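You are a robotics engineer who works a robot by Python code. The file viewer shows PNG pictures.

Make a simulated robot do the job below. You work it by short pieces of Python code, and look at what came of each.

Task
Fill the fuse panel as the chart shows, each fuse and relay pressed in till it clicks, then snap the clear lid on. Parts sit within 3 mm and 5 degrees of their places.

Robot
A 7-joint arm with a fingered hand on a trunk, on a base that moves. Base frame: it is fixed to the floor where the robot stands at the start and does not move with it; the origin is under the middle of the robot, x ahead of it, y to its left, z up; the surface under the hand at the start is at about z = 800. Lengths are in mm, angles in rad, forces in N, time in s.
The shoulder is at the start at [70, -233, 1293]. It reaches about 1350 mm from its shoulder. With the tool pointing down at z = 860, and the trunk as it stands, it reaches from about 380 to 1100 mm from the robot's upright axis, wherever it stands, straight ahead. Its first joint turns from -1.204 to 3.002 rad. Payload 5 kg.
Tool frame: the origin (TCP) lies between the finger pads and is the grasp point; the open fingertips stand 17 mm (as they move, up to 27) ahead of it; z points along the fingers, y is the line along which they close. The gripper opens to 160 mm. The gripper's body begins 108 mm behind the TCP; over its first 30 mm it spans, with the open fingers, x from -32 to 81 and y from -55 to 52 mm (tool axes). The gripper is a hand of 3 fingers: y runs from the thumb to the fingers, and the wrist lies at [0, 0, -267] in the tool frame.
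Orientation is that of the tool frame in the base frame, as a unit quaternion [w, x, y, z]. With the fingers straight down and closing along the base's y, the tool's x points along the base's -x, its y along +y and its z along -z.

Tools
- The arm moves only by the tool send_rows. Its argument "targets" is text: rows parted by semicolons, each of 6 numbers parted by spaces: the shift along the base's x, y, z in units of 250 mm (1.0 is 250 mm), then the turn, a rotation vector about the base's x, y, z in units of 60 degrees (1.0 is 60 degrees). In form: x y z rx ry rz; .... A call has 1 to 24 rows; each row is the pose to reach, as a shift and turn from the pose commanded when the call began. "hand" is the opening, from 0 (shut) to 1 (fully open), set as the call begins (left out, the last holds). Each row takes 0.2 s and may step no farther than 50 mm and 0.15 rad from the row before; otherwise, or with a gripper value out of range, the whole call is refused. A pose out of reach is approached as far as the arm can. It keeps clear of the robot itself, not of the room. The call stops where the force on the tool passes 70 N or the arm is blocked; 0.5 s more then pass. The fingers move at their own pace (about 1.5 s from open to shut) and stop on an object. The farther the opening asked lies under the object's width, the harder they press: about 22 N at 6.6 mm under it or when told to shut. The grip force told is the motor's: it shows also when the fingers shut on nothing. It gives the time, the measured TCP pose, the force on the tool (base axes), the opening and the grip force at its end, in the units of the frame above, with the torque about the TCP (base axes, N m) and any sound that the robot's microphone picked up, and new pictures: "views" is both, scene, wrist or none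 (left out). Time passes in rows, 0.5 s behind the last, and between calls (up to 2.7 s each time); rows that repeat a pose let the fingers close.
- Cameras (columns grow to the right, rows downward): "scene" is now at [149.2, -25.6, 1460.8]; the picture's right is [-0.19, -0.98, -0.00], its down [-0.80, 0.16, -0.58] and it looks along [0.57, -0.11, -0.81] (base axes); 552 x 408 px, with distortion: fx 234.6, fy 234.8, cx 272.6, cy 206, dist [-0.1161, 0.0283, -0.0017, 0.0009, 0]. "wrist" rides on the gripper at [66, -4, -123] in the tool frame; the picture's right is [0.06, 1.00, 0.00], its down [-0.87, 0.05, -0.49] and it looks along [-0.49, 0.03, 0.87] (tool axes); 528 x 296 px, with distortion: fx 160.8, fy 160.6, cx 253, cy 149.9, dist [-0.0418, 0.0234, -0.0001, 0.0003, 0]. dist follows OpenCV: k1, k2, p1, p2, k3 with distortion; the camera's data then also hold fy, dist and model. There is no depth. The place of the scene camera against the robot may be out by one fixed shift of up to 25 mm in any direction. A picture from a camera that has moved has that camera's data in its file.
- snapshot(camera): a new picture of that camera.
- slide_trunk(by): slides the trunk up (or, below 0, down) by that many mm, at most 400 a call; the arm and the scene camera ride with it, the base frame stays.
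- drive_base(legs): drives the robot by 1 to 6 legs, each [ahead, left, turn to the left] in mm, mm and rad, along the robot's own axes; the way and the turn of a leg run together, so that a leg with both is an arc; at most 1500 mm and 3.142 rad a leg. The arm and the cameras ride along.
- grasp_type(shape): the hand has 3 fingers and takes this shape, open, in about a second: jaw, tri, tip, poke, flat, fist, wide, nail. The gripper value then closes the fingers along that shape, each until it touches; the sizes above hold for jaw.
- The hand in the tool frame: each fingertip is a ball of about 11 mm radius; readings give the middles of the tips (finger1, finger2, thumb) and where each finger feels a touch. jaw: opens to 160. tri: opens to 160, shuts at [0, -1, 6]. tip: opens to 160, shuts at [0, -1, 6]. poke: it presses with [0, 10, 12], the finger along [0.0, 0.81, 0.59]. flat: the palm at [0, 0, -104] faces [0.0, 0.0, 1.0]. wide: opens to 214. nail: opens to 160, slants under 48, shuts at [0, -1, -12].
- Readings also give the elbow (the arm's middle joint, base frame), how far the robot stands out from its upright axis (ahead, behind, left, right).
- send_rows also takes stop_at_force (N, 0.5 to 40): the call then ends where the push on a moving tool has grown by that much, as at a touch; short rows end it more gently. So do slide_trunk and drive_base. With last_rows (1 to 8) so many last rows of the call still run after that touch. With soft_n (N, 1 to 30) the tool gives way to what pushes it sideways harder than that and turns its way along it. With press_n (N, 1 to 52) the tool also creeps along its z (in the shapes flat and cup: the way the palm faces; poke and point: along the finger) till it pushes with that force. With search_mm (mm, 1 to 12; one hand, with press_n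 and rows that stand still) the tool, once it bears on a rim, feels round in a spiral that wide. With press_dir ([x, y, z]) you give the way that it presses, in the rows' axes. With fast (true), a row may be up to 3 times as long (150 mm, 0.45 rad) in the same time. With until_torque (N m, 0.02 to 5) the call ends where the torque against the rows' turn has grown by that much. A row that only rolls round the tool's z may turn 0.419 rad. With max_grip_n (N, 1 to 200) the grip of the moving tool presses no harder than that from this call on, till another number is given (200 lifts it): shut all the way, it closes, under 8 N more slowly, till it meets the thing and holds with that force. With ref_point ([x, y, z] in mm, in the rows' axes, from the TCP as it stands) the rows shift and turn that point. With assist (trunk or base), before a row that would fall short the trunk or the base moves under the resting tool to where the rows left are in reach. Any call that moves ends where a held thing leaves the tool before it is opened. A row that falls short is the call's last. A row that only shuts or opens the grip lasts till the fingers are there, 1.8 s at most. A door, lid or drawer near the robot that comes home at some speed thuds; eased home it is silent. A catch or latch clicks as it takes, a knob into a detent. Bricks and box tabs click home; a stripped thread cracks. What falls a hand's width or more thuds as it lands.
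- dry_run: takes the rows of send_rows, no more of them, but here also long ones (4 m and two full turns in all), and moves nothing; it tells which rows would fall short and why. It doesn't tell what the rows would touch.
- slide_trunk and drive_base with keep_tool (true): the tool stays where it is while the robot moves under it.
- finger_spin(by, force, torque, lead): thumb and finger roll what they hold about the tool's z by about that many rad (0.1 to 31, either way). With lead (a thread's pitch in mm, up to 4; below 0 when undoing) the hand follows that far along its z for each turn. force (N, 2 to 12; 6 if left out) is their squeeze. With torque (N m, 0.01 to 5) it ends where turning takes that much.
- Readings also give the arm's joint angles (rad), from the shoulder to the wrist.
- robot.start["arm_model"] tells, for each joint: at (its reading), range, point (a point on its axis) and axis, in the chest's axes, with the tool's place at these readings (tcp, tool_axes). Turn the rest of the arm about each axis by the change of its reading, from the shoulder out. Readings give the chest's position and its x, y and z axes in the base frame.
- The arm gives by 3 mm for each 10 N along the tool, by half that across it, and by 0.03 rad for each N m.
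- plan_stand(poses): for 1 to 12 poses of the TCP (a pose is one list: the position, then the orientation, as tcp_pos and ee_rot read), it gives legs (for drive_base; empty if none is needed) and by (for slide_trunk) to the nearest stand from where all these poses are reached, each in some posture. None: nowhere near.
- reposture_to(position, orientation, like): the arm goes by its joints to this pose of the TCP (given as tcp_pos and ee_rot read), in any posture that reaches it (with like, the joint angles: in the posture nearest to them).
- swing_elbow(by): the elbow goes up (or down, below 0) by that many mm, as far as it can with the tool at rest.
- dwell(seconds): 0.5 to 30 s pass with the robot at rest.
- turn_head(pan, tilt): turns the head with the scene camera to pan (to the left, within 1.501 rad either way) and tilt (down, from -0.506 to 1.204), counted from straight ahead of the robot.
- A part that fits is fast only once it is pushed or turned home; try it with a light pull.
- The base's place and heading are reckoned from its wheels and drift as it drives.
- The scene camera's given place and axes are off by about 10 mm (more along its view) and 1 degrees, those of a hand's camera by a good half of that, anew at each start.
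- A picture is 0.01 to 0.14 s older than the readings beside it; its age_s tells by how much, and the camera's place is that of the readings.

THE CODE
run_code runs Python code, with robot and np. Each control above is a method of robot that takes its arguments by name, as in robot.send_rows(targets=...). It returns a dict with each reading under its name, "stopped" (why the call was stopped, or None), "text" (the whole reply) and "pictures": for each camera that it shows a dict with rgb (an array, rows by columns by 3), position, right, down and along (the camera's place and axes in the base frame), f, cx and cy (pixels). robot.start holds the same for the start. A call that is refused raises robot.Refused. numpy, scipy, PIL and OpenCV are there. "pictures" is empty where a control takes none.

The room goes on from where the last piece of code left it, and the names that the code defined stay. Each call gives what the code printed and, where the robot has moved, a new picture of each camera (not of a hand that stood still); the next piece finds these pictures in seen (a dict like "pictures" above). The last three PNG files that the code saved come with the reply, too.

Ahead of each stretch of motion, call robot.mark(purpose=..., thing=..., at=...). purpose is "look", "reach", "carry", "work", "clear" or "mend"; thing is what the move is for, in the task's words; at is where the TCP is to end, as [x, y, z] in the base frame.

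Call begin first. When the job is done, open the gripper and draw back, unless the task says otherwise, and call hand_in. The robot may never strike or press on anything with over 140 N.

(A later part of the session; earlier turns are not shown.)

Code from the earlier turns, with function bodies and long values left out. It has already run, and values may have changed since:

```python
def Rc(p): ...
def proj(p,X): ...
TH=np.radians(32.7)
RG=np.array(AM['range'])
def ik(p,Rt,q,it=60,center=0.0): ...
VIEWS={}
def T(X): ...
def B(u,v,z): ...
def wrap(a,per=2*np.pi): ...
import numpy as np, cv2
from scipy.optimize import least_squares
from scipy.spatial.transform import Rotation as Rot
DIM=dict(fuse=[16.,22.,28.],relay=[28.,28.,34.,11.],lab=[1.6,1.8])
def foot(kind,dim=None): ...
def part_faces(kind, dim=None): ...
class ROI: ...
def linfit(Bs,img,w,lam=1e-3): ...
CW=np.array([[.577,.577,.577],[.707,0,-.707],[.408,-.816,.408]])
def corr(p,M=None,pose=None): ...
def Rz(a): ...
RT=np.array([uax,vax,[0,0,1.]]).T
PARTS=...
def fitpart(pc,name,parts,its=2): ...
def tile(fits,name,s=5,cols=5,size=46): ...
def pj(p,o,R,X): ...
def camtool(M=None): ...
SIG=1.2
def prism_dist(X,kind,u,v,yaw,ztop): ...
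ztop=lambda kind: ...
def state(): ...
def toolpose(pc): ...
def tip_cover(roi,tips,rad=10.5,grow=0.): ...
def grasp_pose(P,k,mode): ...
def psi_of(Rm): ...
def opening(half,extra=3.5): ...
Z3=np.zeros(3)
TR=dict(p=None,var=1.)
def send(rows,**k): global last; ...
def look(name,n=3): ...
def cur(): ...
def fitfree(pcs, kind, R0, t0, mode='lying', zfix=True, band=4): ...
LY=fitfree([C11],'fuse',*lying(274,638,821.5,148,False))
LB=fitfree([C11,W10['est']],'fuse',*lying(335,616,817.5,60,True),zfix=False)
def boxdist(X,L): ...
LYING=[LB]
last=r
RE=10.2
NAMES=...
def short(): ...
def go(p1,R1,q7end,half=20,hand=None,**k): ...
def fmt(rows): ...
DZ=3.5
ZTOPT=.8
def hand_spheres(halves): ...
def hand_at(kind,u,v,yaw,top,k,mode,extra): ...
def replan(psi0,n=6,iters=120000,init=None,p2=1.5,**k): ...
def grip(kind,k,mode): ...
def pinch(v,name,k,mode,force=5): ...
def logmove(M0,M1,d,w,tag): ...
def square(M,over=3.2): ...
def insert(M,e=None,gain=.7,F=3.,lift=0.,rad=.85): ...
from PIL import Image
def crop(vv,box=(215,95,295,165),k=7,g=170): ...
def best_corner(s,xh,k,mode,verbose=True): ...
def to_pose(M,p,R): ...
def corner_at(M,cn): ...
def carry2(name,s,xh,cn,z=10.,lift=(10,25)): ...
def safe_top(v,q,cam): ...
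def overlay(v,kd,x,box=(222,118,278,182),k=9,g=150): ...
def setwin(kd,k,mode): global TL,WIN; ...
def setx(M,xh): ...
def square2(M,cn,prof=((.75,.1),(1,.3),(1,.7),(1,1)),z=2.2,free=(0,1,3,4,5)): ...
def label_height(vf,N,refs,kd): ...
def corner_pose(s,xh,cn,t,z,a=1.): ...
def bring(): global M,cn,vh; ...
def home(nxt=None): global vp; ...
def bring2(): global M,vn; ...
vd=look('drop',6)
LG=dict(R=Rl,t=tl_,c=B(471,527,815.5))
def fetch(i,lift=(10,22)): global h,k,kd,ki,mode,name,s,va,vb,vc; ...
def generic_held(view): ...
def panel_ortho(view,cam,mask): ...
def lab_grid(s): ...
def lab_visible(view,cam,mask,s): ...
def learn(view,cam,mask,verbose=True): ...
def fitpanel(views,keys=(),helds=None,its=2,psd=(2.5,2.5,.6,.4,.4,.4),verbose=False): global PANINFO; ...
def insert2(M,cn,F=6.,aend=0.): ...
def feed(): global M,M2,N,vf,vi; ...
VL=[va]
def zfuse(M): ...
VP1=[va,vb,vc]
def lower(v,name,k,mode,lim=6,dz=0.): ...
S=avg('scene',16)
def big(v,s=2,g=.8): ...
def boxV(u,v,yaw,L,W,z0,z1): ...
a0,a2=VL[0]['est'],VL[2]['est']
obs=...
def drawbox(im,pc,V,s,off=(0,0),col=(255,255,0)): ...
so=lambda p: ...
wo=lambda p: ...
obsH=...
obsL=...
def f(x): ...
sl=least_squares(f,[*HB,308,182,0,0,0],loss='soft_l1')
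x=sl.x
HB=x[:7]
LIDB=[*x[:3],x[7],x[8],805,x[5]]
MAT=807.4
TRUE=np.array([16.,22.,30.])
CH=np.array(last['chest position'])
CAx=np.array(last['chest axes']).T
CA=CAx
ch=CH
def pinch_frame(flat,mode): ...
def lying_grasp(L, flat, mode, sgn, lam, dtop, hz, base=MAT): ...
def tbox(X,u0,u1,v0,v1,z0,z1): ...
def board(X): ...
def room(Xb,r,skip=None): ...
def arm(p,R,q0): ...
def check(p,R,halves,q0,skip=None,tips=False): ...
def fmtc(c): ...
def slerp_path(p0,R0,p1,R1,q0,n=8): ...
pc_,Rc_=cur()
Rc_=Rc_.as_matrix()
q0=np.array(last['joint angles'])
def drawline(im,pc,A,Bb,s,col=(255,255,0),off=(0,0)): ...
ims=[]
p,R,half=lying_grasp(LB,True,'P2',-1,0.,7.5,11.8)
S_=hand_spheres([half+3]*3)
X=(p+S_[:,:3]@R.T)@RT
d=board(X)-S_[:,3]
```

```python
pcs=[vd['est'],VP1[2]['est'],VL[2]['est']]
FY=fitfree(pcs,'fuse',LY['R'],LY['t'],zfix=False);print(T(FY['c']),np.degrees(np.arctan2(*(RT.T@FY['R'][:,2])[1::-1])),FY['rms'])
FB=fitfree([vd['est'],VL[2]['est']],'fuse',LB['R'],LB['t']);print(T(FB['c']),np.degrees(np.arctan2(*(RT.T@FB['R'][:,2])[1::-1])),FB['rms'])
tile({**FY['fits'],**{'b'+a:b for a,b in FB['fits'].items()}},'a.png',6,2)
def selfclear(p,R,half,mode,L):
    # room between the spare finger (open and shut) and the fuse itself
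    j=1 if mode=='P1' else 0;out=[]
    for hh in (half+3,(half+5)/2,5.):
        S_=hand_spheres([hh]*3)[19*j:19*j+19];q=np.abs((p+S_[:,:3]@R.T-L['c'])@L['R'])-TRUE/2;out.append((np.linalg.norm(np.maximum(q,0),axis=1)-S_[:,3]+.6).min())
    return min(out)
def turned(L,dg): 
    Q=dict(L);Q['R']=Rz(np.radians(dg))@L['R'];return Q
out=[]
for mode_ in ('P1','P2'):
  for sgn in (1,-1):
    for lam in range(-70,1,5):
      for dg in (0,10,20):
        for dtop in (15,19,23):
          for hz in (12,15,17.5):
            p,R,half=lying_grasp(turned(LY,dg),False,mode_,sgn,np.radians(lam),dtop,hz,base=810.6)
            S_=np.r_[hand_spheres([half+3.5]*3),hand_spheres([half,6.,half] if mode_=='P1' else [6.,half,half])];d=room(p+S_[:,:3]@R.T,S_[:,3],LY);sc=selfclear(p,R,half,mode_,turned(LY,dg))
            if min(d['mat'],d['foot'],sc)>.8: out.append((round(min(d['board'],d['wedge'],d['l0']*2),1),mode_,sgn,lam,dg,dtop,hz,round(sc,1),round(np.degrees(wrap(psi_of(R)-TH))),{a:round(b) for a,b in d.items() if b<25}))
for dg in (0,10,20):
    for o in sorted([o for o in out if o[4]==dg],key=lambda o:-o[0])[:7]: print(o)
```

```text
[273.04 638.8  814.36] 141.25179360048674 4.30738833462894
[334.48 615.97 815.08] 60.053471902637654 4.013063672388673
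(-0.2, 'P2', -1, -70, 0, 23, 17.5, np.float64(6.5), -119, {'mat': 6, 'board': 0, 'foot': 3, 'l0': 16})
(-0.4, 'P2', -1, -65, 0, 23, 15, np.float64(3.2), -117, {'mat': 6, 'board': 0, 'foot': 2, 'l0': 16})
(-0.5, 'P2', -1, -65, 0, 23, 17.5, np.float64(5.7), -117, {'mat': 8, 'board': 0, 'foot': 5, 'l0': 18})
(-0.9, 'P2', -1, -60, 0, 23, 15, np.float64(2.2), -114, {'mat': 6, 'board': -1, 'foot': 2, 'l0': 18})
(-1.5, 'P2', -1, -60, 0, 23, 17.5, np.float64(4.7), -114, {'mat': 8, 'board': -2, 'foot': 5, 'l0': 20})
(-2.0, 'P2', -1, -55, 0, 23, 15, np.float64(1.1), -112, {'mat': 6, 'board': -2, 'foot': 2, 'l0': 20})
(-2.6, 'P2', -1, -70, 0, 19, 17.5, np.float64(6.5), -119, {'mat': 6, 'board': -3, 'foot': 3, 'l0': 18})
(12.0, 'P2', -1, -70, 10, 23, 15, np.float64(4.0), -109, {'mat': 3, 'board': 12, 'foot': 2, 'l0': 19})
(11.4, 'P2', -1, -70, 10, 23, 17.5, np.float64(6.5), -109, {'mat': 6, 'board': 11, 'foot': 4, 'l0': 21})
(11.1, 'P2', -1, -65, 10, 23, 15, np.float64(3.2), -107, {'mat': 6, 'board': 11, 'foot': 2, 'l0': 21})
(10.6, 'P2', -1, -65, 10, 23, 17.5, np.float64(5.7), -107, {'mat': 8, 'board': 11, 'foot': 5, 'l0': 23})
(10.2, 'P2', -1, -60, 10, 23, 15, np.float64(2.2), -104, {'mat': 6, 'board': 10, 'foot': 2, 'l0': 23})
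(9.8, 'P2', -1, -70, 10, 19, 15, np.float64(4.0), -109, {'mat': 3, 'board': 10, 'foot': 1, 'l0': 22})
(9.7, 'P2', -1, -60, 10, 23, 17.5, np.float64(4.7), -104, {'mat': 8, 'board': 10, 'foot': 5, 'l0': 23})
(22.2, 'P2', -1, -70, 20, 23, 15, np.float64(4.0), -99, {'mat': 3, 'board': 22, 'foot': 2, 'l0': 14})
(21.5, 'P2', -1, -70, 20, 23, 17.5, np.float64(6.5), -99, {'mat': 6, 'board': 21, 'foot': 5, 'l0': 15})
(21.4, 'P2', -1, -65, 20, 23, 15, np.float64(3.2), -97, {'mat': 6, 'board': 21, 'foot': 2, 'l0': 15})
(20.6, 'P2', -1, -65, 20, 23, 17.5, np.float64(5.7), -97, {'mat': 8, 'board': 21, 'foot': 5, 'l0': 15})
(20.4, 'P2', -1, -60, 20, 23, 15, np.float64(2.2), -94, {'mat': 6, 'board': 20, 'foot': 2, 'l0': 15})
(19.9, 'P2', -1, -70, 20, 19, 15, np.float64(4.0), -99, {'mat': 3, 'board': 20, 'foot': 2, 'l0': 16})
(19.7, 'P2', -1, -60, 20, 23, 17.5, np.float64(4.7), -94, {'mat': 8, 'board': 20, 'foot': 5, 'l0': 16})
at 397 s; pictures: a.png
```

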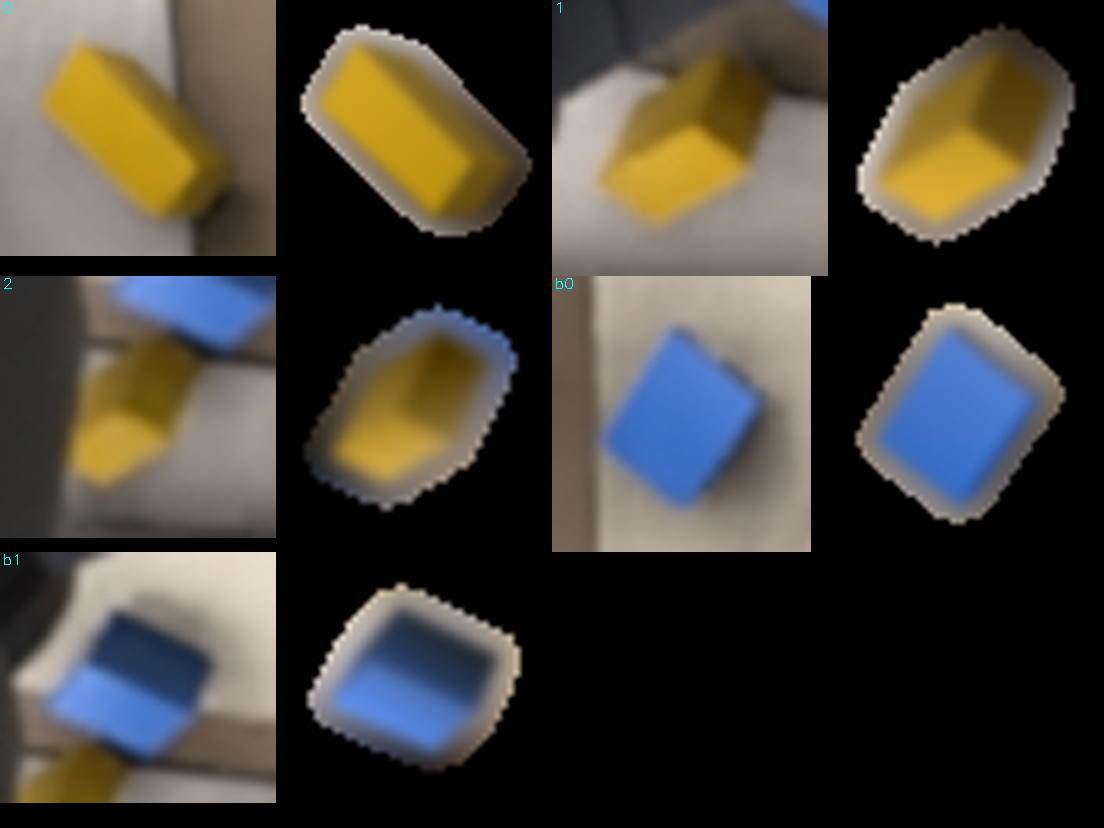

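```python
pcs=[vd['est'],VP1[2]['est'],VL[2]['est'],corr(VIEWS['W11']),corr(VIEWS['W10'])]
for pc in pcs[3:]: pc['tips']=pc.get('tips')
FY=fitfree(pcs,'fuse',LY['R'],LY['t'],zfix=False);print(T(FY['c']),np.degrees(np.arctan2(*(RT.T@FY['R'][:,2])[1::-1])),FY['rms']);tile(FY['fits'],'a.png',5,2)
def arm(p,R,q0):
    lo=RG[6].copy();RG[6]=[-30,30]
    try: q,e,er,P=ik(CA.T@(p-ch),CA.T@R,q0,70,1.0)
    finally: RG[6]=lo
    q[6]=wrap(q[6]);return q,e,er,P@CA.T+ch
def pinch_frame_w(w,mode):
    D=w-.8+2*RE;s_=np.arcsin(15/D)+np.radians(1);sg=1 if mode=='P1' else -1
    p=np.array([sg*np.sin(s_),np.cos(s_),.04]);p/=np.linalg.norm(p);n=np.array([0,0,1.])-p*p[2];n/=np.linalg.norm(n)
    return np.array([sg*7.5+.1,-.3,5.2+DZ]),np.c_[p,n,np.cross(p,n)],np.sqrt(D*D-225)/2
def side_grasp(q,pang,w,mode,lean):
    # pinch along the level direction pang (table deg, thumb to finger) at the point q; the hand leans to the left of it by lean
    z=np.array([0,0,1.]);pw=RT@np.array([np.cos(np.radians(pang)),np.sin(np.radians(pang)),0]);a=np.cross(z,pw);l=np.radians(lean);nw=-(np.cos(l)*z+np.sin(l)*a)
    m,Ft,half=pinch_frame_w(w,mode);R=np.c_[pw,nw,np.cross(pw,nw)]@Ft.T;return q-R@m,R,half
Y=dict(LY);Y.update(c=B(277,637.5,820),R=Rz(np.radians(-2))@LY['R']);qv=np.array([1.41,.99,-1.95,1.53,-1.09,-.09,0])
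for mode_ in ('P1','P2'):
  for pang,sg in ((142,-1),(322,1)):
    for lean in (15,22,30,38):
        p,R,half=side_grasp(Y['c']+[0,0,5],pang,30,mode_,sg*lean);c=check(p,R,[half+4]*3,qv,LY)
        print(mode_,pang,lean,'psi',round(np.degrees(wrap(psi_of(R)-TH))),'self',round(selfclear(p,R,half,mode_,Y),1),fmtc(c))
for mode_,sgn in (('P2',-1),('P1',1),('P1',-1)):
  for lam in (-35,-45,-60):
    p,R,half=lying_grasp(turned(Y,18),False,mode_,sgn,np.radians(lam),19,16,base=809);c=check(p,R,[half+4]*3,qv,LY)
    print(mode_,sgn,lam,'psi',round(np.degrees(wrap(psi_of(R)-TH))),'self',round(selfclear(p,R,half,mode_,turned(Y,18)),1),fmtc(c))
```

```text
[273.14 638.82 814.39] 141.3620952646683 3.879185010236181
P1 142 15 psi -57 self 4.2 q [ 1.41  0.9  -1.95  1.37 -1.12  0.26  1.48] err 0.0 margin 0.34(j5) elbow [ 476.  355. 1392.] | {'mat': -1, 'board': -20, 'foot': -4, 'wedge': 24, 'l0': 10}
P1 142 22 psi -56 self 3.2 q [ 1.43  0.84 -2.04  1.25 -1.14  0.45  1.43] err 0.0 margin 0.33(j5) elbow [ 453.  379. 1395.] | {'mat': -4, 'board': -22, 'foot': -8, 'l0': 9}
P1 142 30 psi -55 self 1.7 q [ 1.45  0.75 -2.16  1.09 -1.16  0.69  1.35] err 0.0 margin 0.31(j5) elbow [ 416.  412. 1393.] | {'mat': -8, 'board': -8, 'foot': -10, 'l0': 9}
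P1 142 38 psi -54 self -0.2 q [ 1.45  0.63 -2.36  0.92 -1.16  1.    1.26] err 0.0 margin 0.21(j3) elbow [ 364.  448. 1383.] | {'mat': -11, 'board': 8, 'foot': -10, 'l0': 8}
P1 322 15 psi 125 self 4.7 q [ 1.46  0.85 -2.03  1.38 -1.15  0.26 -1.61] err 0.0 margin 0.31(j5) elbow [ 457.  377. 1405.] | {'mat': 6, 'board': -28, 'foot': 2, 'wedge': 20, 'l0': 11}
P1 322 22 psi 125 self 4.0 q [ 1.48  0.79 -2.1   1.27 -1.17  0.44 -1.68] err 0.0 margin 0.30(j5) elbow [ 435.  398. 1408.] | {'mat': 6, 'board': -9, 'foot': 2, 'wedge': 24, 'l0': 11}
P1 322 30 psi 127 self 3.5 q [ 1.48  0.71 -2.22  1.12 -1.19  0.69 -1.77] err 0.0 margin 0.28(j5) elbow [ 398.  428. 1405.] | {'mat': 6, 'board': 8, 'foot': 2, 'l0': 10}
P1 322 38 psi 128 self 3.3 q [ 1.48  0.59 -2.41  0.94 -1.19  0.99 -1.88] err 0.0 margin 0.15(j3) elbow [ 346.  461. 1395.] | {'mat': 5, 'board': 12, 'foot': 2, 'l0': 10}
P2 142 15 psi -21 self 4.5 q [ 1.41  0.92 -1.95  1.41 -1.12  0.24  0.86] err 0.0 margin 0.34(j5) elbow [ 482.  349. 1394.] | {'mat': 6, 'board': -23, 'foot': 4, 'wedge': -1, 'l0': 7}
P2 142 22 psi -21 self 3.8 q [ 1.44  0.86 -2.03  1.3  -1.14  0.43  0.81] err 0.0 margin 0.33(j5) elbow [ 461.  372. 1399.] | {'mat': 6, 'board': -7, 'foot': 5, 'wedge': 4, 'l0': 6}
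P2 142 30 psi -23 self 3.3 q [ 1.46  0.77 -2.15  1.15 -1.16  0.66  0.73] err 0.0 margin 0.31(j5) elbow [ 427.  404. 1399.] | {'mat': 6, 'board': 2, 'foot': 5, 'wedge': 10, 'l0': 5}
P2 142 38 psi -24 self 3.1 q [ 1.47  0.66 -2.32  0.98 -1.17  0.95  0.63] err 0.0 margin 0.24(j3) elbow [ 379.  439. 1392.] | {'mat': 5, 'board': 12, 'foot': 5, 'wedge': 16, 'l0': 2}
P2 322 15 psi 161 self 4.0 q [ 1.45  0.84 -2.03  1.34 -1.15  0.27 -2.28] err 0.0 margin 0.31(j5) elbow [ 451.  382. 1403.] | {'mat': -1, 'board': -18, 'foot': 3, 'wedge': 4, 'l0': 8}
P2 322 22 psi 160 self 3.1 q [ 1.47  0.77 -2.11  1.21 -1.17  0.47 -2.36] err 0.0 margin 0.30(j5) elbow [ 427.  405. 1403.] | {'mat': -4, 'board': 4, 'foot': 3, 'wedge': 9, 'l0': 6}
P2 322 30 psi 159 self 1.5 q [ 1.47  0.68 -2.24  1.05 -1.19  0.72 -2.45] err 0.0 margin 0.28(j5) elbow [ 387.  435. 1398.] | {'mat': -8, 'foot': 4, 'wedge': 13, 'l0': 5}
P2 322 38 psi 158 self -0.3 q [ 1.46  0.55 -2.46  0.88 -1.17  1.04 -2.55] err 0.0 margin 0.11(j3) elbow [ 329.  469. 1384.] | {'mat': -11, 'foot': 4, 'wedge': 18, 'l0': 4}
P2 -1 -35 psi -90 self -3.8 q [ 0.83  1.19 -1.28  1.57 -0.76  0.22  1.77] err 0.0 margin 0.70(j5) elbow [ 569.  172. 1312.] | {'mat': 5, 'board': 3, 'foot': 2}
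P2 -1 -45 psi -93 self -0.7 q [ 0.7   1.2  -1.18  1.51 -0.66  0.39  1.73] err 0.0 margin 0.80(j5) elbow [ 571.  151. 1296.] | {'mat': 5, 'board': 6, 'foot': 2}
P2 -1 -60 psi -98 self 3.1 q [ 0.54  1.17 -1.05  1.4  -0.54  0.67  1.68] err 0.0 margin 0.93(j5) elbow [ 564.  131. 1260.] | {'mat': 5, 'board': 11, 'foot': 1, 'l0': 24}
P1 1 -35 psi 50 self -3.7 q [ 0.94  1.16 -1.39  1.49 -0.82  0.31 -0.49] err 0.0 margin 0.64(j5) elbow [ 559.  200. 1319.] | {'mat': 6, 'board': -15, 'foot': 2}
P1 1 -45 psi 53 self -0.6 q [ 0.83  1.17 -1.3   1.43 -0.73  0.48 -0.54] err 0.0 margin 0.73(j5) elbow [ 562.  180. 1302.] | {'mat': 5, 'board': -14, 'foot': 2, 'l0': 24}
P1 1 -60 psi 58 self 3.2 q [ 0.7   1.15 -1.22  1.32 -0.58  0.76 -0.58] err 0.0 margin 0.89(j5) elbow [ 557.  166. 1272.] | {'mat': 5, 'board': -9, 'foot': 2, 'l0': 21}
P1 -1 -35 psi -133 self -2.9 q [ 0.81  1.2  -1.26  1.55 -0.76  0.23  2.65] err 0.0 margin 0.35(j7) elbow [ 570.  167. 1309.] | {'mat': -10, 'board': -14, 'foot': 3, 'l0': -2}
P1 -1 -45 psi -130 self -5.5 q [ 0.67  1.19 -1.15  1.49 -0.67  0.4   2.6 ] err 0.0 margin 0.40(j7) elbow [ 570.  147. 1289.] | {'mat': -14, 'board': -14, 'foot': 3, 'l0': -2}
P1 -1 -60 psi -125 self -5.7 q [ 0.48  1.14 -0.96  1.36 -0.6   0.67  2.52] err 0.0 margin 0.48(j7) elbow [ 559.  127. 1244.] | {'mat': -18, 'board': -5, 'foot': 1, 'l0': 0}
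at 397 s; pictures: a.png
```

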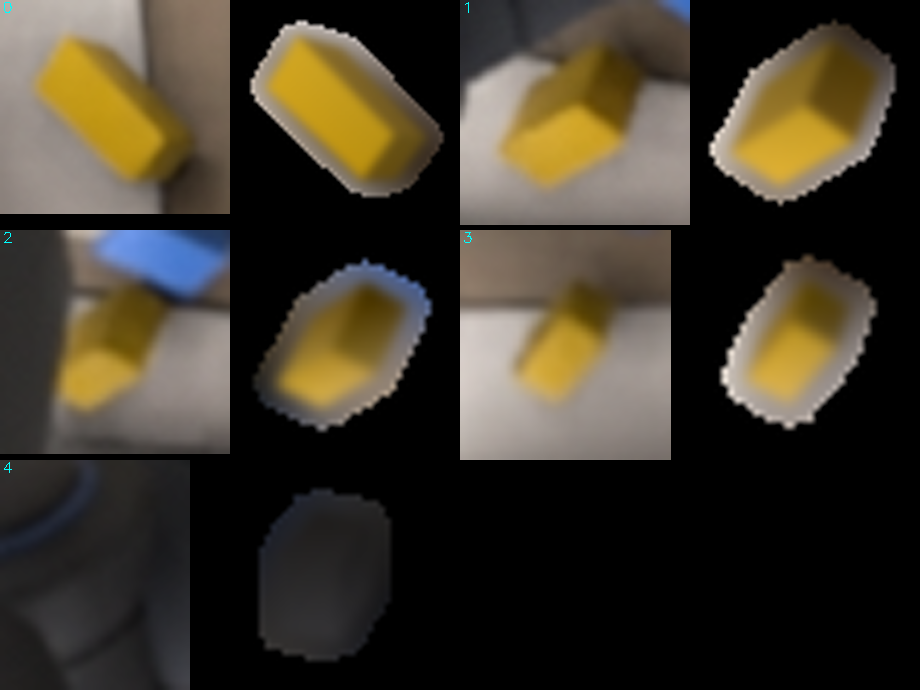

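```python
def flat_grasp(L,lam=0.,dtop=7.5,hz=11.6,w=22.,base=MAT):
    # P2 pinch, camera and spare finger on the label's side
    a=L['R'][:,2].copy();a[2]=0;a/=np.linalg.norm(a);ang=np.degrees(np.arctan2(*(RT.T@a)[1::-1]));q=L['c']+a*(15-dtop);q[2]=base+hz
    for pang,sg in ((ang-90,1),(ang+90,-1)):
        p,R,half=side_grasp(q,pang,w,'P2',sg*lam)
        if R[:,0]@a>0: return p,R,half
def stand_pose(p,R,L,spot,adir,theta,gap=0.):
    # tool pose that has the fuse (held as at p, R) on its foot's edge at spot, its top leaning by theta toward adir
    a=L['R'][:,2].copy();a[2]=0;a/=np.linalg.norm(a);ang=np.degrees(np.arctan2(*(RT.T@a)[1::-1]))
    W=Rz(np.radians(adir-ang))@Rot.from_rotvec(np.cross(a,[0,0,1.])*np.radians(90-theta)).as_matrix()
    V=np.array([[x,y,z] for x in (-8,8) for y in (-11,11) for z in (-15,15)])@(W@L['R']).T;c=B(*spot,MAT+gap-V[:,2].min())
    return c+W@(p-L['c']),W@R
pg,Rg,half=flat_grasp(LG);print('grasp',T(pg),np.degrees(wrap(psi_of(Rg)-TH)),fmtc(check(pg,Rg,[half+3]*3,qv,LG)),selfclear(pg,Rg,half,'P2',LG))
for spot,adir in (((430,640),140),((420,600),150),((440,660),120),((400,560),171),((460,680),100)):
  for th in (12,16):
    ps,Rs=stand_pose(pg,Rg,LG,spot,adir,th);q=slerp_path(pg,Rg,ps,Rs,arm(pg,Rg,qv)[0]);print(spot,adir,th,fmtc(check(ps,Rs,[half+3]*3,q,LG)))
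```

```text
grasp [459.61 525.27 827.59] -76.57502502462982 q [ 1.1   1.3  -1.59  1.65 -1.07 -0.18  1.66] err 0.0 margin 0.39(j5) elbow [ 591.  155. 1380.] | {'mat': 0} 5.370678412582556
(430, 640) 140 12 q [ 0.14  1.14 -0.71  1.2  -0.04  0.92  2.05] err 0.0 margin 0.95(j7) elbow [ 561.   52. 1215.] | {'mat': 5, 'lid': 13}
(430, 640) 140 16 q [ 0.16  1.17 -0.74  1.24 -0.08  0.85  2.04] err 0.0 margin 0.96(j7) elbow [ 570.   53. 1233.] | {'mat': 9}
(420, 600) 150 12 q [ 0.18  1.14 -0.69  1.15 -0.35  1.07  1.78] err 0.0 margin 0.93(j6) elbow [ 561.   61. 1218.] | {'mat': 5, 'lid': 11}
(420, 600) 150 16 q [ 0.19  1.18 -0.73  1.2  -0.34  1.    1.81] err 0.0 margin 1.01(j6) elbow [ 571.   60. 1237.] | {'mat': 9}
(440, 660) 120 12 q [ 0.1   1.19 -0.86  1.38  0.42  0.49  2.34] err 0.0 margin 0.66(j7) elbow [ 573.   34. 1234.] | {'mat': 5, 'lid': -2}
(440, 660) 120 16 q [ 0.12  1.22 -0.87  1.42  0.35  0.43  2.33] err 0.0 margin 0.67(j7) elbow [ 581.   36. 1253.] | {'mat': 9, 'lid': 17}
(400, 560) 171 12 q [ 0.72  1.13 -1.43  0.98 -0.49  1.42  1.53] err 0.0 margin 0.59(j6) elbow [ 553.  169. 1264.] | {'mat': 5}
(400, 560) 171 16 q [ 0.73  1.15 -1.42  1.02 -0.62  1.33  1.44] err 0.0 margin 0.68(j6) elbow [ 559.  166. 1276.] | {'mat': 9}
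(460, 680) 100 12 q [ 0.05  1.16 -0.84  1.49  0.55  0.07  2.36] err 0.0 margin 0.64(j7) elbow [ 566.   25. 1217.] | {'mat': 5, 'lid': -3}
(460, 680) 100 16 q [ 0.09  1.2  -0.88  1.53  0.49  0.01  2.38] err 0.0 margin 0.62(j7) elbow [ 575.   32. 1239.] | {'mat': 9, 'lid': 16}
at 397 s; pictures: none, as the robot has not moved
```

```python
NAMES['g'] if 'g' in NAMES else print(NAMES)
robot.mark(purpose='mend',thing='green fuse',at=pg.tolist())
go(pg+[0,0,28],Rg,.3,half=half+3,hand=opening(half,3),lift=(10,22),zc=908)
va=look('pre',4)
Fl=fitfree([va['est']],'fuse',LG['R'],LG['t']);print(T(Fl['c']),np.degrees(np.arctan2(*(RT.T@Fl['R'][:,2])[1::-1])),Fl['rms']);tile(Fl['fits'],'b.png',8,1)
```

```text
transit rows 29 turn -190 chart clearance 102 bulge 0
transit rows 26 turn -190 chart clearance 102 bulge 0
transit rows 23 turn -190 chart clearance 102 bulge 0
t 402.9 stop  uvz [459.32 524.23 854.74] psi -77.1 F [ 0.2 -0.5 -0.5] w 23.2 gf 0.0 q7 1.745 elbow u 594 heard None touch None
[474.63 525.17 815.5 ] 170.50586638637972 1.9424061858264694
at 403 s; pictures: scene, wrist, b.png
```

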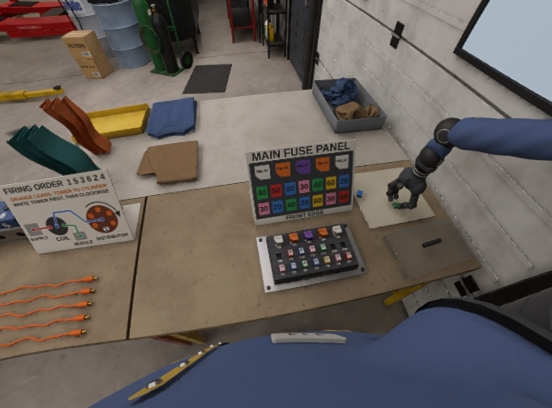

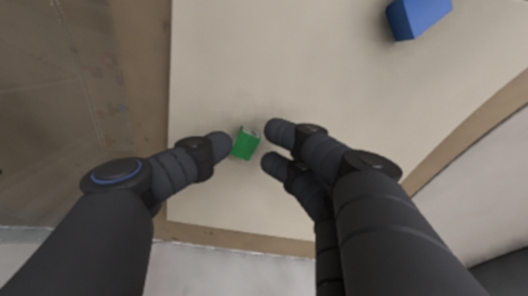

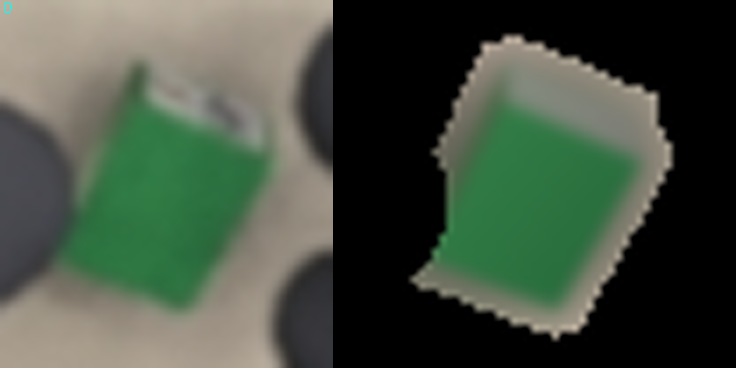

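```python
def down_to(view,L,lam=0.,dtop=7.5,w=22.,hz=11.6,over=2.,F=2.5,base=MAT):
    pc=view['est'];pc=corr(pc,pose=(np.array(pc['position'])+[0,0,-.9],Rc(pc)));Fl=fitfree([pc],'fuse',L['R'],L['t']);L.update(R=Fl['R'],t=Fl['t'],c=Fl['c'])
    pg,Rg,half=flat_grasp(L,lam,dtop,hz,w,base);p0,R0=toolpose(pc);d=pg-p0;wv=Rot.from_matrix(Rg@R0.T).as_rotvec();print('move',RT.T@d,np.degrees(wv))
    zs=[d[2]*.15,d[2]*.45,d[2]*.72,d[2]+3.5,d[2]+1.8,d[2]+.5,d[2]-over/2+.2,d[2]-over]
    r=send([(np.r_[d[:2]*a,z],wv*a) for a,z in zip([.7]+[1]*7,zs)],stop_at_force=F);short()
    return look('low',4)
vb=down_to(va,LG)
Fl=fitfree([vb['est']],'fuse',LG['R'],LG['t']);tile(Fl['fits'],'b.png',8,1)
p0,R0=toolpose(vb['est']);m,Ft,half=pinch_frame_w(22,'P2');print('pinch point in the fuse',Fl['R'].T@(p0+R0@m-Fl['c']),'axis',Fl['R'].T@R0@Ft[:,0],last['fingertips'])
```

```text
move [ -0.1    0.51 -26.64] [-0.41 -0.26 -0.39]
t 405.4 stop stopped in row 8: the force on the tool changed by uvz [457.28 524.96 827.3 ] psi -77.0 F [-0.3  0.1 -0.8] w 23.2 gf 0.0 q7 1.742 elbow u 588 heard None touch None
pinch point in the fuse [3.75 0.09 9.18] axis [-0.    1.    0.02] [[15.3, 21.6, 7.0], [-15.8, 23.1, 6.0], [0.0, -22.9, 4.9]]
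at 405 s; pictures: scene, wrist, b.png
```

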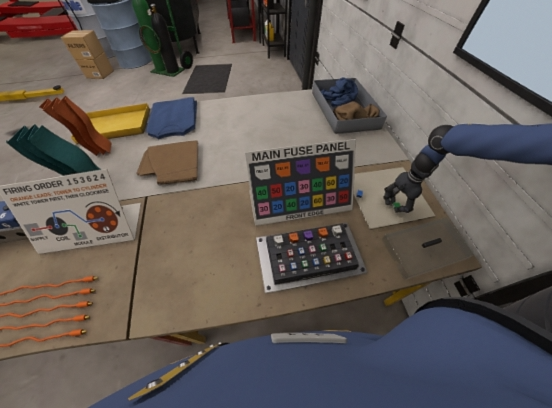

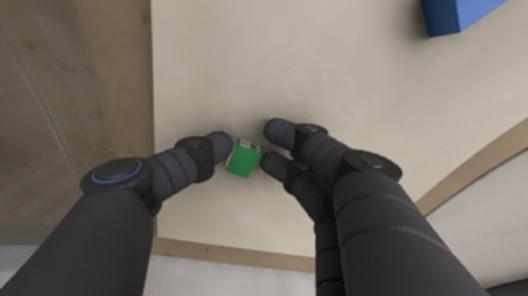

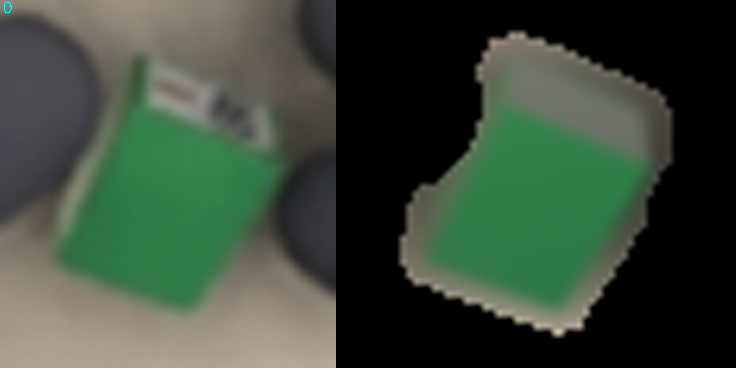

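```python
def pinch_lying(v,L,w=22.,dtop=7.5,up=.2):
    Fl=fitfree([v['est']],'fuse',L['R'],L['t']);p0,R0=toolpose(v['est']);m,Ft,half=pinch_frame_w(w,'P2')
    d=(Fl['c']+Fl['R'][:,2]*(15-dtop)-(p0+R0@m))*.8;d[2]=up
    r=send([(d*.7,Z3),(d,Z3),(d,Z3)],hand=0,max_grip_n=5);short()
    if r['finger_force']<3.5: r=send([(Z3,Z3)]*2);short()
    v2=look('shut',4);Fl=fitfree([v2['est']],'fuse',Fl['R'],Fl['t']);tile(Fl['fits'],'b.png',8,1);L.update(R=Fl['R'],t=Fl['t'],c=Fl['c'])
    p0,R0=toolpose(v2['est']);print('pinch point in the fuse',Fl['R'].T@(p0+R0@m-Fl['c']),'axis',Fl['R'].T@R0@Ft[:,0],last['fingertips']);return v2
vc=pinch_lying(vb,LG)
```

```text
t 406.7 stop  uvz [460.05 524.52 828.04] psi -77.0 F [ 0.7 -0.7  1.9] w 12.1 gf 4.9 q7 1.738 elbow u 588 heard None touch [None, [-10.2, 10.7, 5.5], [0.3, -15.4, 11.3]]
pinch point in the fuse [ 3.86 -0.27  8.58] axis [-0.    1.    0.04] [[15.3, 9.1, 6.2], [-15.4, 19.8, 7.3], [0.4, -20.4, 4.8]]
at 407 s; pictures: scene, wrist, b.png
```

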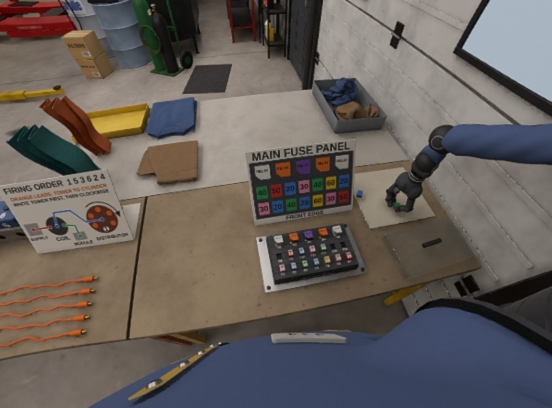

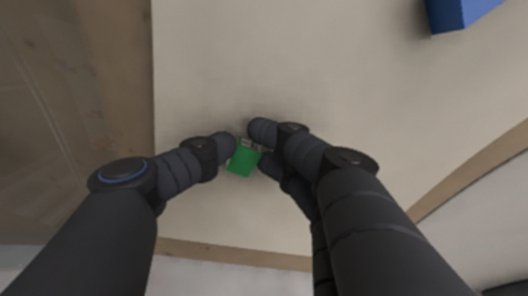

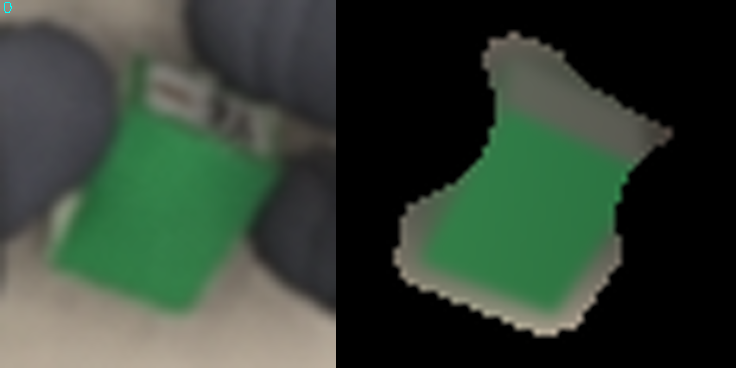

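```python
def swing_rows(p1,R1,pre=(),post=(),arc=0.,step=40.,rstep=.14,via=None):
    # pre: shifts at the start, post: offsets from the end; between them one smooth move that turns and shifts together
    p0,R0=cur();R0=R0.as_matrix();a=p0+(pre[-1] if len(pre) else 0);b=p1+(post[0] if len(post) else 0);w=Rot.from_matrix(R1@R0.T).as_rotvec()
    c=(a+b)/2 if via is None else via
    for n in range(2,40):
        acc=min(.34,2./n);sp=np.minimum(1,np.minimum((np.arange(n)+.7)/n,(n-np.arange(n)-.3)/n)/acc);s_=np.cumsum(sp)/sp.sum();t=s_[:,None]
        P=(1-t)**2*a+2*t*(1-t)*c+t*t*b+4*t*(1-t)*np.array([0,0,arc])
        if np.linalg.norm(np.diff(np.r_[a[None],P],axis=0),axis=1).max()<=step and np.diff(np.r_[0,s_]).max()*np.linalg.norm(w)<=rstep: break
    return [(np.array(d,float),Z3) for d in pre]+[(x-p0,w*t) for x,t in zip(P,s_)]+[(p1+d-p0,w) for d in post[1:]]
def vet(rows,halves,skip=None,show=True):
    p0,R0=cur();R0=R0.as_matrix();q=np.array(last['joint angles']);worst={};mg=9;eu=0;er=0
    for d,w in rows:
        c=check(p0+d-[0,0,.85],Rot.from_rotvec(w).as_matrix()@R0,halves,q,skip);q=c['q'];mg=min(mg,c['mg'].min());eu=max(eu,c['elbow'][0]);er=max(er,c['err'])
        for a,b in c['d'].items(): worst[a]=min(worst.get(a,1e9),b)
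    dr=robot.dry_run(targets=fmt(rows))['text'].split('\n')[0] if len(rows)<=24 else 'too many rows'
    if show: print(len(rows),'rows; clearances',{a:round(b) for a,b in worst.items() if b<30},'joint margin',round(mg,2),'elbow u',round(eu),'err',round(er,1),'|',dr)
    return dr.startswith('every row')
pt,Rt_=toolpose(vc['est']);pt=pt-[0,0,.85];LH=dict(R=Rt_.T@LG['R'],c=Rt_.T@(LG['c']-pt))
ps,Rs=stand_pose(pt,Rt_,LG,(420,610),150,14);ps=ps+[0,0,.85]
Rs=Rs@Rt_.T@cur()[1].as_matrix()
rows=swing_rows(ps+[0,0,9],Rs,pre=[(0,0,4),(0,0,12)],arc=10)
robot.mark(purpose='mend',thing='green fuse',at=ps.tolist())
if vet(rows,[6,20,20],LG):
    r=send(rows);short();vs=look('swung',4);state()
```

```text
14 rows; clearances {'mat': 4} joint margin 0.38 elbow u 607 err 0.0 | every row is in reach
t 410.0 stop  uvz [425.78 603.02 851.24] psi -116.1 F [ 0.8 -0.9  1.1] w 12.6 gf 5.1 q7 2.482 elbow u 578 heard None touch [None, [-12.9, 11.6, 6.1], [-4.1, -8.5, 4.5]]
t 410.0 stop None uvz [425.71 603.36 851.58] psi -116.15 tilt [-46.9   29.83] F [ 0.85 -0.9   1.1 ] w 12.6 gf 5.1 
  tips [[15.3, 7.8, 4.5], [-15.2, 18.5, 5.9], [-0.3, -19.0, 3.7]] q [0.754, 1.237, -1.737, 1.182, 0.648, 0.96, 2.482] elbow [ 578.  134. 1302.]
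   {'touch': [None, [-12.9, 11.6, 6.1], [-4.1, -8.5, 4.5]]}
at 410 s; pictures: scene, wrist
```

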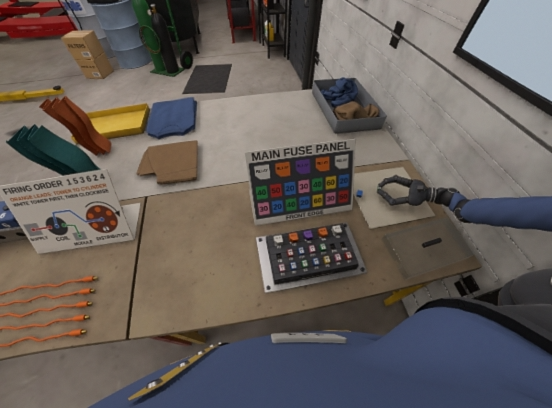

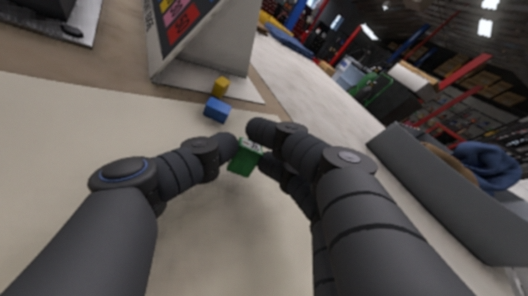

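```python
def held_free(v,Rh,ch_,prior=(3,3,1.,5,5,5)):
    # pose in the tool frame of a fuse held any way round
    th=ch_+Rh[:,2]*13.75;o,R=camtool();F,H=foot('fuse');V=np.r_[np.c_[F,np.zeros(4)],np.c_[F,np.full(4,-H)]];x=np.zeros(6);m=pinch_frame_w(22,'P2')[0]
    def pose(x):
        W=Rot.from_rotvec(np.radians(x[3:]*3)).as_matrix();return W@Rh,m+W@(th-m)+x[:3]
    faces=part_faces('fuse')[0]+[np.c_[F,np.full(4,-H)][::-1]]
    def layers(roi,x):
        Rp,tp=pose(x);L=[roi.cover((f@Rp.T+tp-o)@R) for f in faces];L=[l for l in L if l is not None];return L,np.clip(sum(L),0,1)
    for it in range(2):
        Rp,tp=pose(x);uv=pj(v,o,R,V@Rp.T+tp);roi=ROI(v,(*(uv.min(0)-8),*(uv.max(0)+9)));L,sil=layers(roi,x)
        roi.wt=cv2.dilate((roi.down(sil,.3)>.5).astype(np.uint8),cv2.getStructuringElement(cv2.MORPH_ELLIPSE,(7,7))).astype(float);roi.wt[roi.down(tip_cover(roi,v['tips'],grow=-.3),1.)>.1]=0
        Y_,X_=np.mgrid[-1:1:roi.h*1j,-1:1:roi.w*1j];poly=[np.ones_like(X_),X_,Y_,X_*X_,X_*Y_,Y_*Y_]
        def f(x,full=False):
            L,sil=layers(roi,x);s_=roi.down(sil,SIG);Bs=[roi.down(l,SIG) for l in L]+[(1-s_)*b for b in poly]+[s_*b for b in poly[1:3]];C,r=linfit(Bs,roi.img,roi.wt)
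            return np.stack(Bs,-1)@C if full else np.r_[((r@CW.T)*[.3,1,1]).ravel(),x*[1,1,1,3,3,3]/np.array(prior)*8]
        s_=least_squares(f,x,lambda x:np.stack([(f(x+.1*e)-f(x))/.1 for e in np.eye(6)],1),loss='soft_l1',f_scale=4,max_nfev=12);x=s_.x
    Rp,tp=pose(x);tile(dict(a=dict(roi=roi,model=f(x,True))),'b.png',8,1);return dict(R=Rp,c=tp-Rp[:,2]*13.75,x=x*[1,1,1,3,3,3])
def lowest(v,Hh):
    p0,R0=toolpose(v['est']);V=np.array([[x,y,z] for x in (-8,8) for y in (-11,11) for z in (-15,15)])@(R0@Hh['R']).T+p0+R0@Hh['c']
    ax=RT.T@R0@Hh['R'];print('lean',round(np.degrees(np.arccos(ax[2,2])),1),'across',round(np.degrees(np.arcsin(ax[2,1])),1),'along',round(np.degrees(np.arcsin(ax[2,0])),1),'foot over mat',round(V[:,2].min()-.85-MAT,1));return V[:,2].min()-.85-MAT
Hh=held_free(vs,LH['R'],LH['c']);print(Hh['x']);gap=lowest(vs,Hh)
VS1=vs
pcs=[vd['est'],VP1[2]['est'],VL[2]['est'],corr(VIEWS['W11']),vs['est']]
FY=fitfree(pcs,'fuse',FY['R'],FY['t'],zfix=False);print(T(FY['c']),np.degrees(np.arctan2(*(RT.T@FY['R'][:,2])[1::-1])),FY['rms'])
FB=fitfree([vd['est'],VL[2]['est'],vs['est']],'fuse',LB['R'],LB['t'],zfix=False);print(T(FB['c']),np.degrees(np.arctan2(*(RT.T@FB['R'][:,2])[1::-1])),FB['rms'])
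Image.fromarray(crop(vs,(130,40,290,190),6,200)).save('a.png')
```

```text
[ 0.39  0.52 -0.13  4.98  0.34  1.39]
lean 16.2 across -3.0 along 15.9 foot over mat 8.9
[272.91 638.74 814.15] 141.21897577904332 4.622069081423277
[334.38 615.34 816.08] 59.493908501052 4.278479838202209
at 410 s; pictures: b.png, a.png
```

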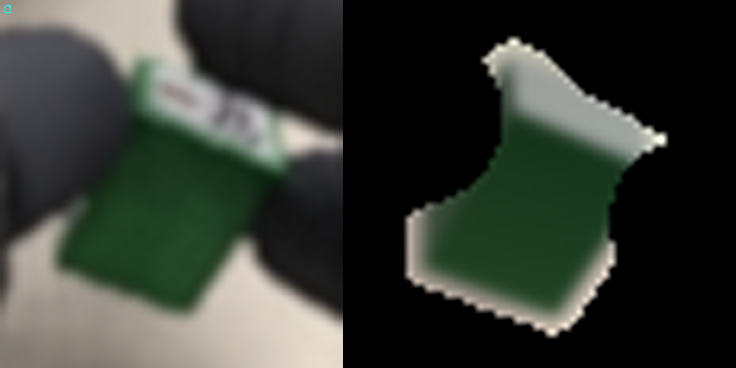

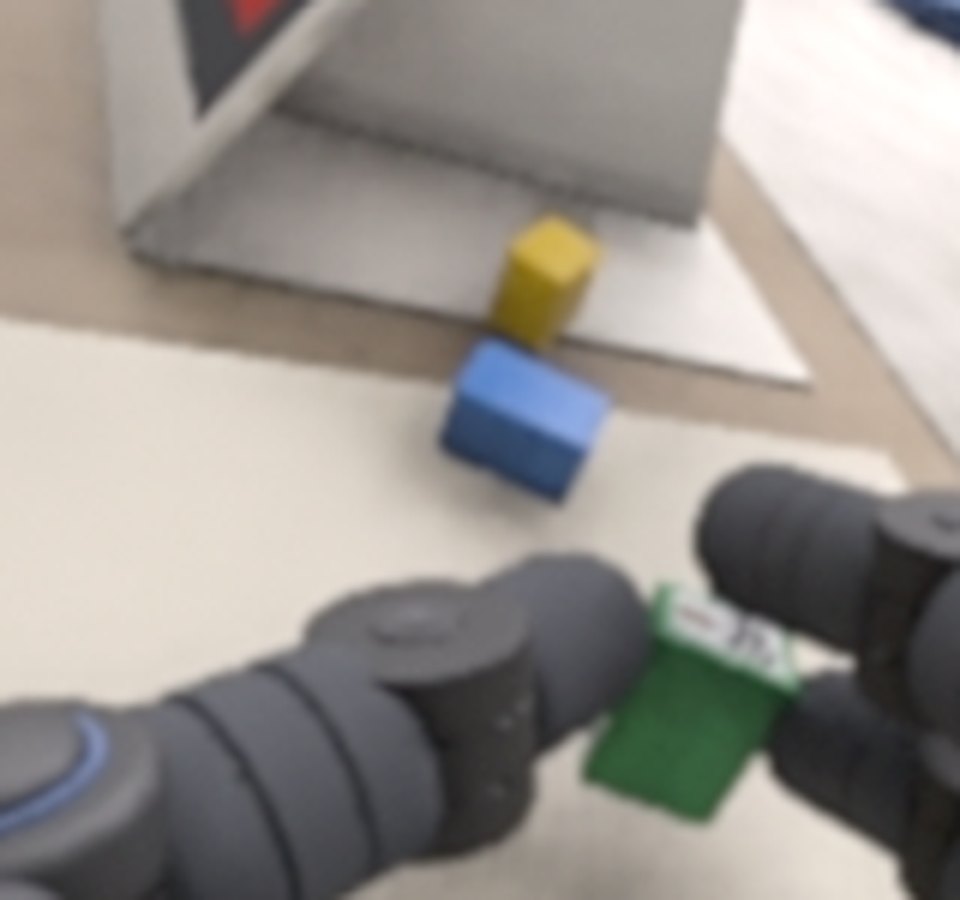

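```python
def touch_down(gap,F=2.):
    zs=[-gap*.45,-(gap-2.5),-(gap-1.2)]+[-(gap-1.2+1.1*i) for i in range(1,5)]
    r=send([(np.array([0,0,z]),Z3) for z in zs],stop_at_force=F);short();return look('down',4)
vt=touch_down(gap);Hh2=held_free(vt,Hh['R'],Hh['c']);print(Hh2['x']);lowest(vt,Hh2)
```

```text
t 412.1 stop stopped in row 7: the force on the tool changed by uvz [424.9 604.1 839.6] psi -116.2 F [-0.8 -0.2  0.7] w 12.6 gf 5.3 q7 2.489 elbow u 569 heard None touch [None, [-11.4, 12.3, 5.4], [-3.8, -8.7, 4.0]]
[-0.04  0.72 -0.1  -1.4   2.89  0.33]
lean 12.6 across -2.6 along 12.4 foot over mat -2.2
at 412 s; pictures: scene, wrist, b.png
```

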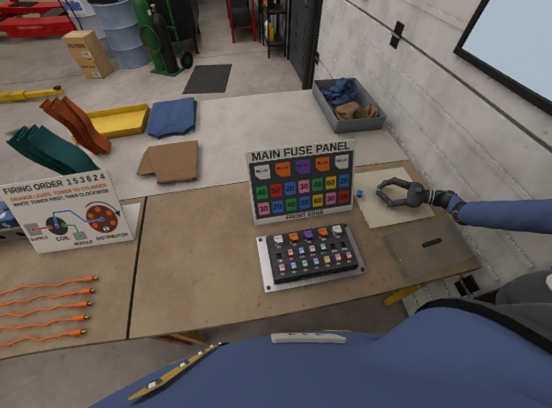

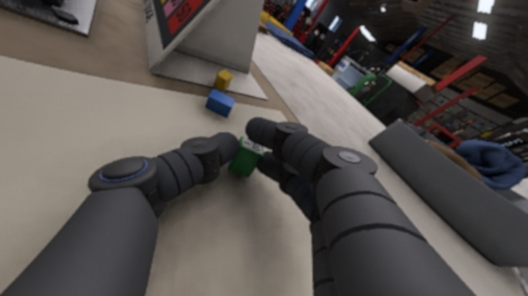

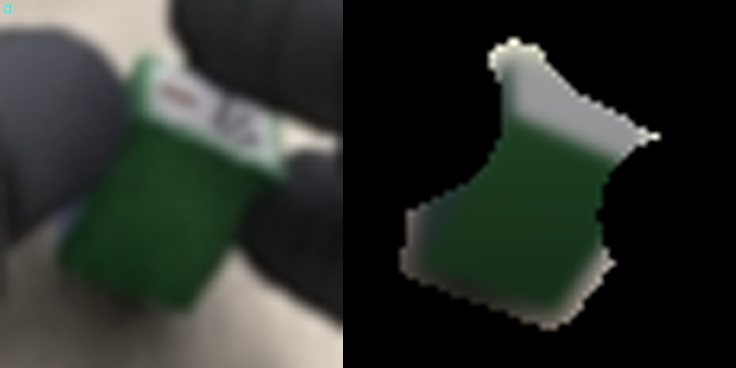

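```python
def predict_stand(v,Hh,w=22.):
    p0,R0=toolpose(v['est']);Rp=R0@Hh['R'];c=p0+R0@Hh['c'];m,Ft,half=pinch_frame_w(w,'P2');pa=R0@Ft[:,0]
    a=Rp[:,2].copy();a[2]=0;a/=np.linalg.norm(a);j=0 if w>20 else 1;e=Rp[:,j]*np.sign(Rp[:,j]@a);hw=TRUE[j]/2
    edge=c-Rp[:,2]*15+e*hw;ax=Rp[:,1-j]*np.sign(Rp[:,1-j]@pa);ax[2]=0;ax/=np.linalg.norm(ax);n=np.cross(ax,[0,0,1.]);n*=np.sign(n@a)
    return T(edge-n*hw)[:2],np.degrees(np.arctan2(*(RT.T@ax)[1::-1]))
uv,pang=predict_stand(vt,Hh2);PARTS['g3']=['fuse',*uv,pang-90];print(PARTS)
r=send([(Z3,Z3),(np.array([0,0,1.]),Z3)],hand=opening(grip('fuse',0,'P2')[1],4.5));short()
vo=look('open',4)
F=fitpart(vo['est'],'g3',PARTS);print(F['P'],F['rms']);tile({'a':F},'b.png',8,1)
```

```text
{'g3': ['fuse', np.float64(423.0523694099753), np.float64(609.3093255321999), np.float64(-26.248015003999747)]}
t 413.8 stop  uvz [424.79 603.79 840.91] psi -116.1 F [0.4 0.1 0.4] w 26.8 gf 0.1 q7 2.487 elbow u 577 heard None touch None
['fuse', np.float64(423.56382008215706), np.float64(609.2959674927582), np.float64(-27.583683735960623)] 3.1072313100207802
at 414 s; pictures: scene, wrist, b.png
```

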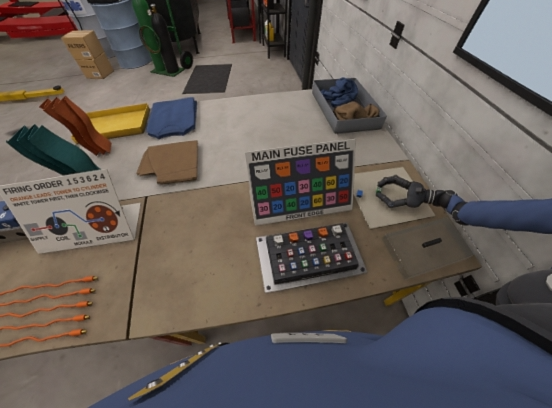

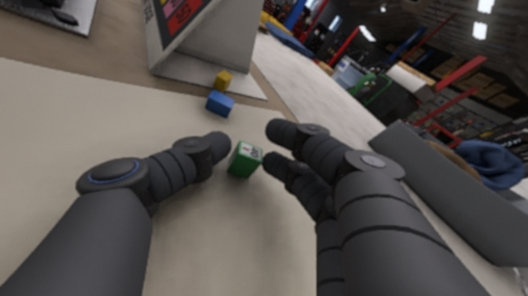

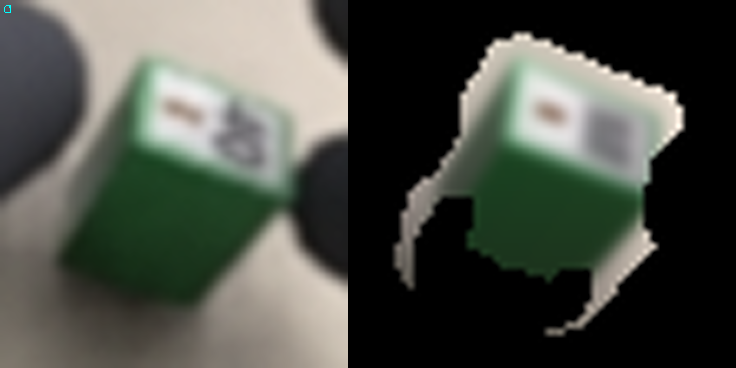

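```python
PARTS['g3']=F['P'];LYING[:]=[L for L in LYING if L is not LG]
name,k,s,mode,kd='g3',0,'F8','P2','fuse'
def regrip_rows(name,k,mode):
    gp,Rg,half=grasp_pose(PARTS[name],k,mode);gp=gp.copy();gp[2]=838.15
    rows=swing_rows(gp,Rg,arc=2.)
    p0,R0=cur();S_=hand_spheres([half+4.5]*3);P=PARTS[name]
    print('room to the fuse',[round(float((prism_dist((p0+d-[0,0,.85]+(Rot.from_rotvec(w)*R0).apply(S_[:,:3]))@RT,*P,ztop('fuse'))-S_[:,3]).min()),1) for d,w in rows])
    return rows,gp,half
rows,gp,half=regrip_rows(name,k,mode)
robot.mark(purpose='mend',thing='green fuse',at=gp.tolist())
if vet(rows,[half+4.5]*3):
    r=send(rows);short();vb=look('low',4);vb['ztop']=float(TR['p'][2]-838.15)
    F=fitpart(vb['est'],name,PARTS);print(F['P'],F['rms']);tile({'a':F},'a.png',8,1)
```

```text
room to the fuse [3.3, 3.3, 3.4, 3.5, 3.6, 3.7, 3.7, 3.8, 3.9, 4.0, 3.9, 3.8]
12 rows; clearances {'mat': 6} joint margin 0.35 elbow u 595 err 0.0 | every row is in reach
t 416.8 stop  uvz [416.66 610.26 838.21] psi -95.2 F [-0.1  0.3  0.7] w 25.3 gf 0.0 q7 2.119 elbow u 543 heard None touch None
['fuse', np.float64(423.06676217132804), np.float64(609.8786272004658), np.float64(-26.795921310944944)] 3.694303734860606
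at 417 s; pictures: scene, wrist, a.png
```

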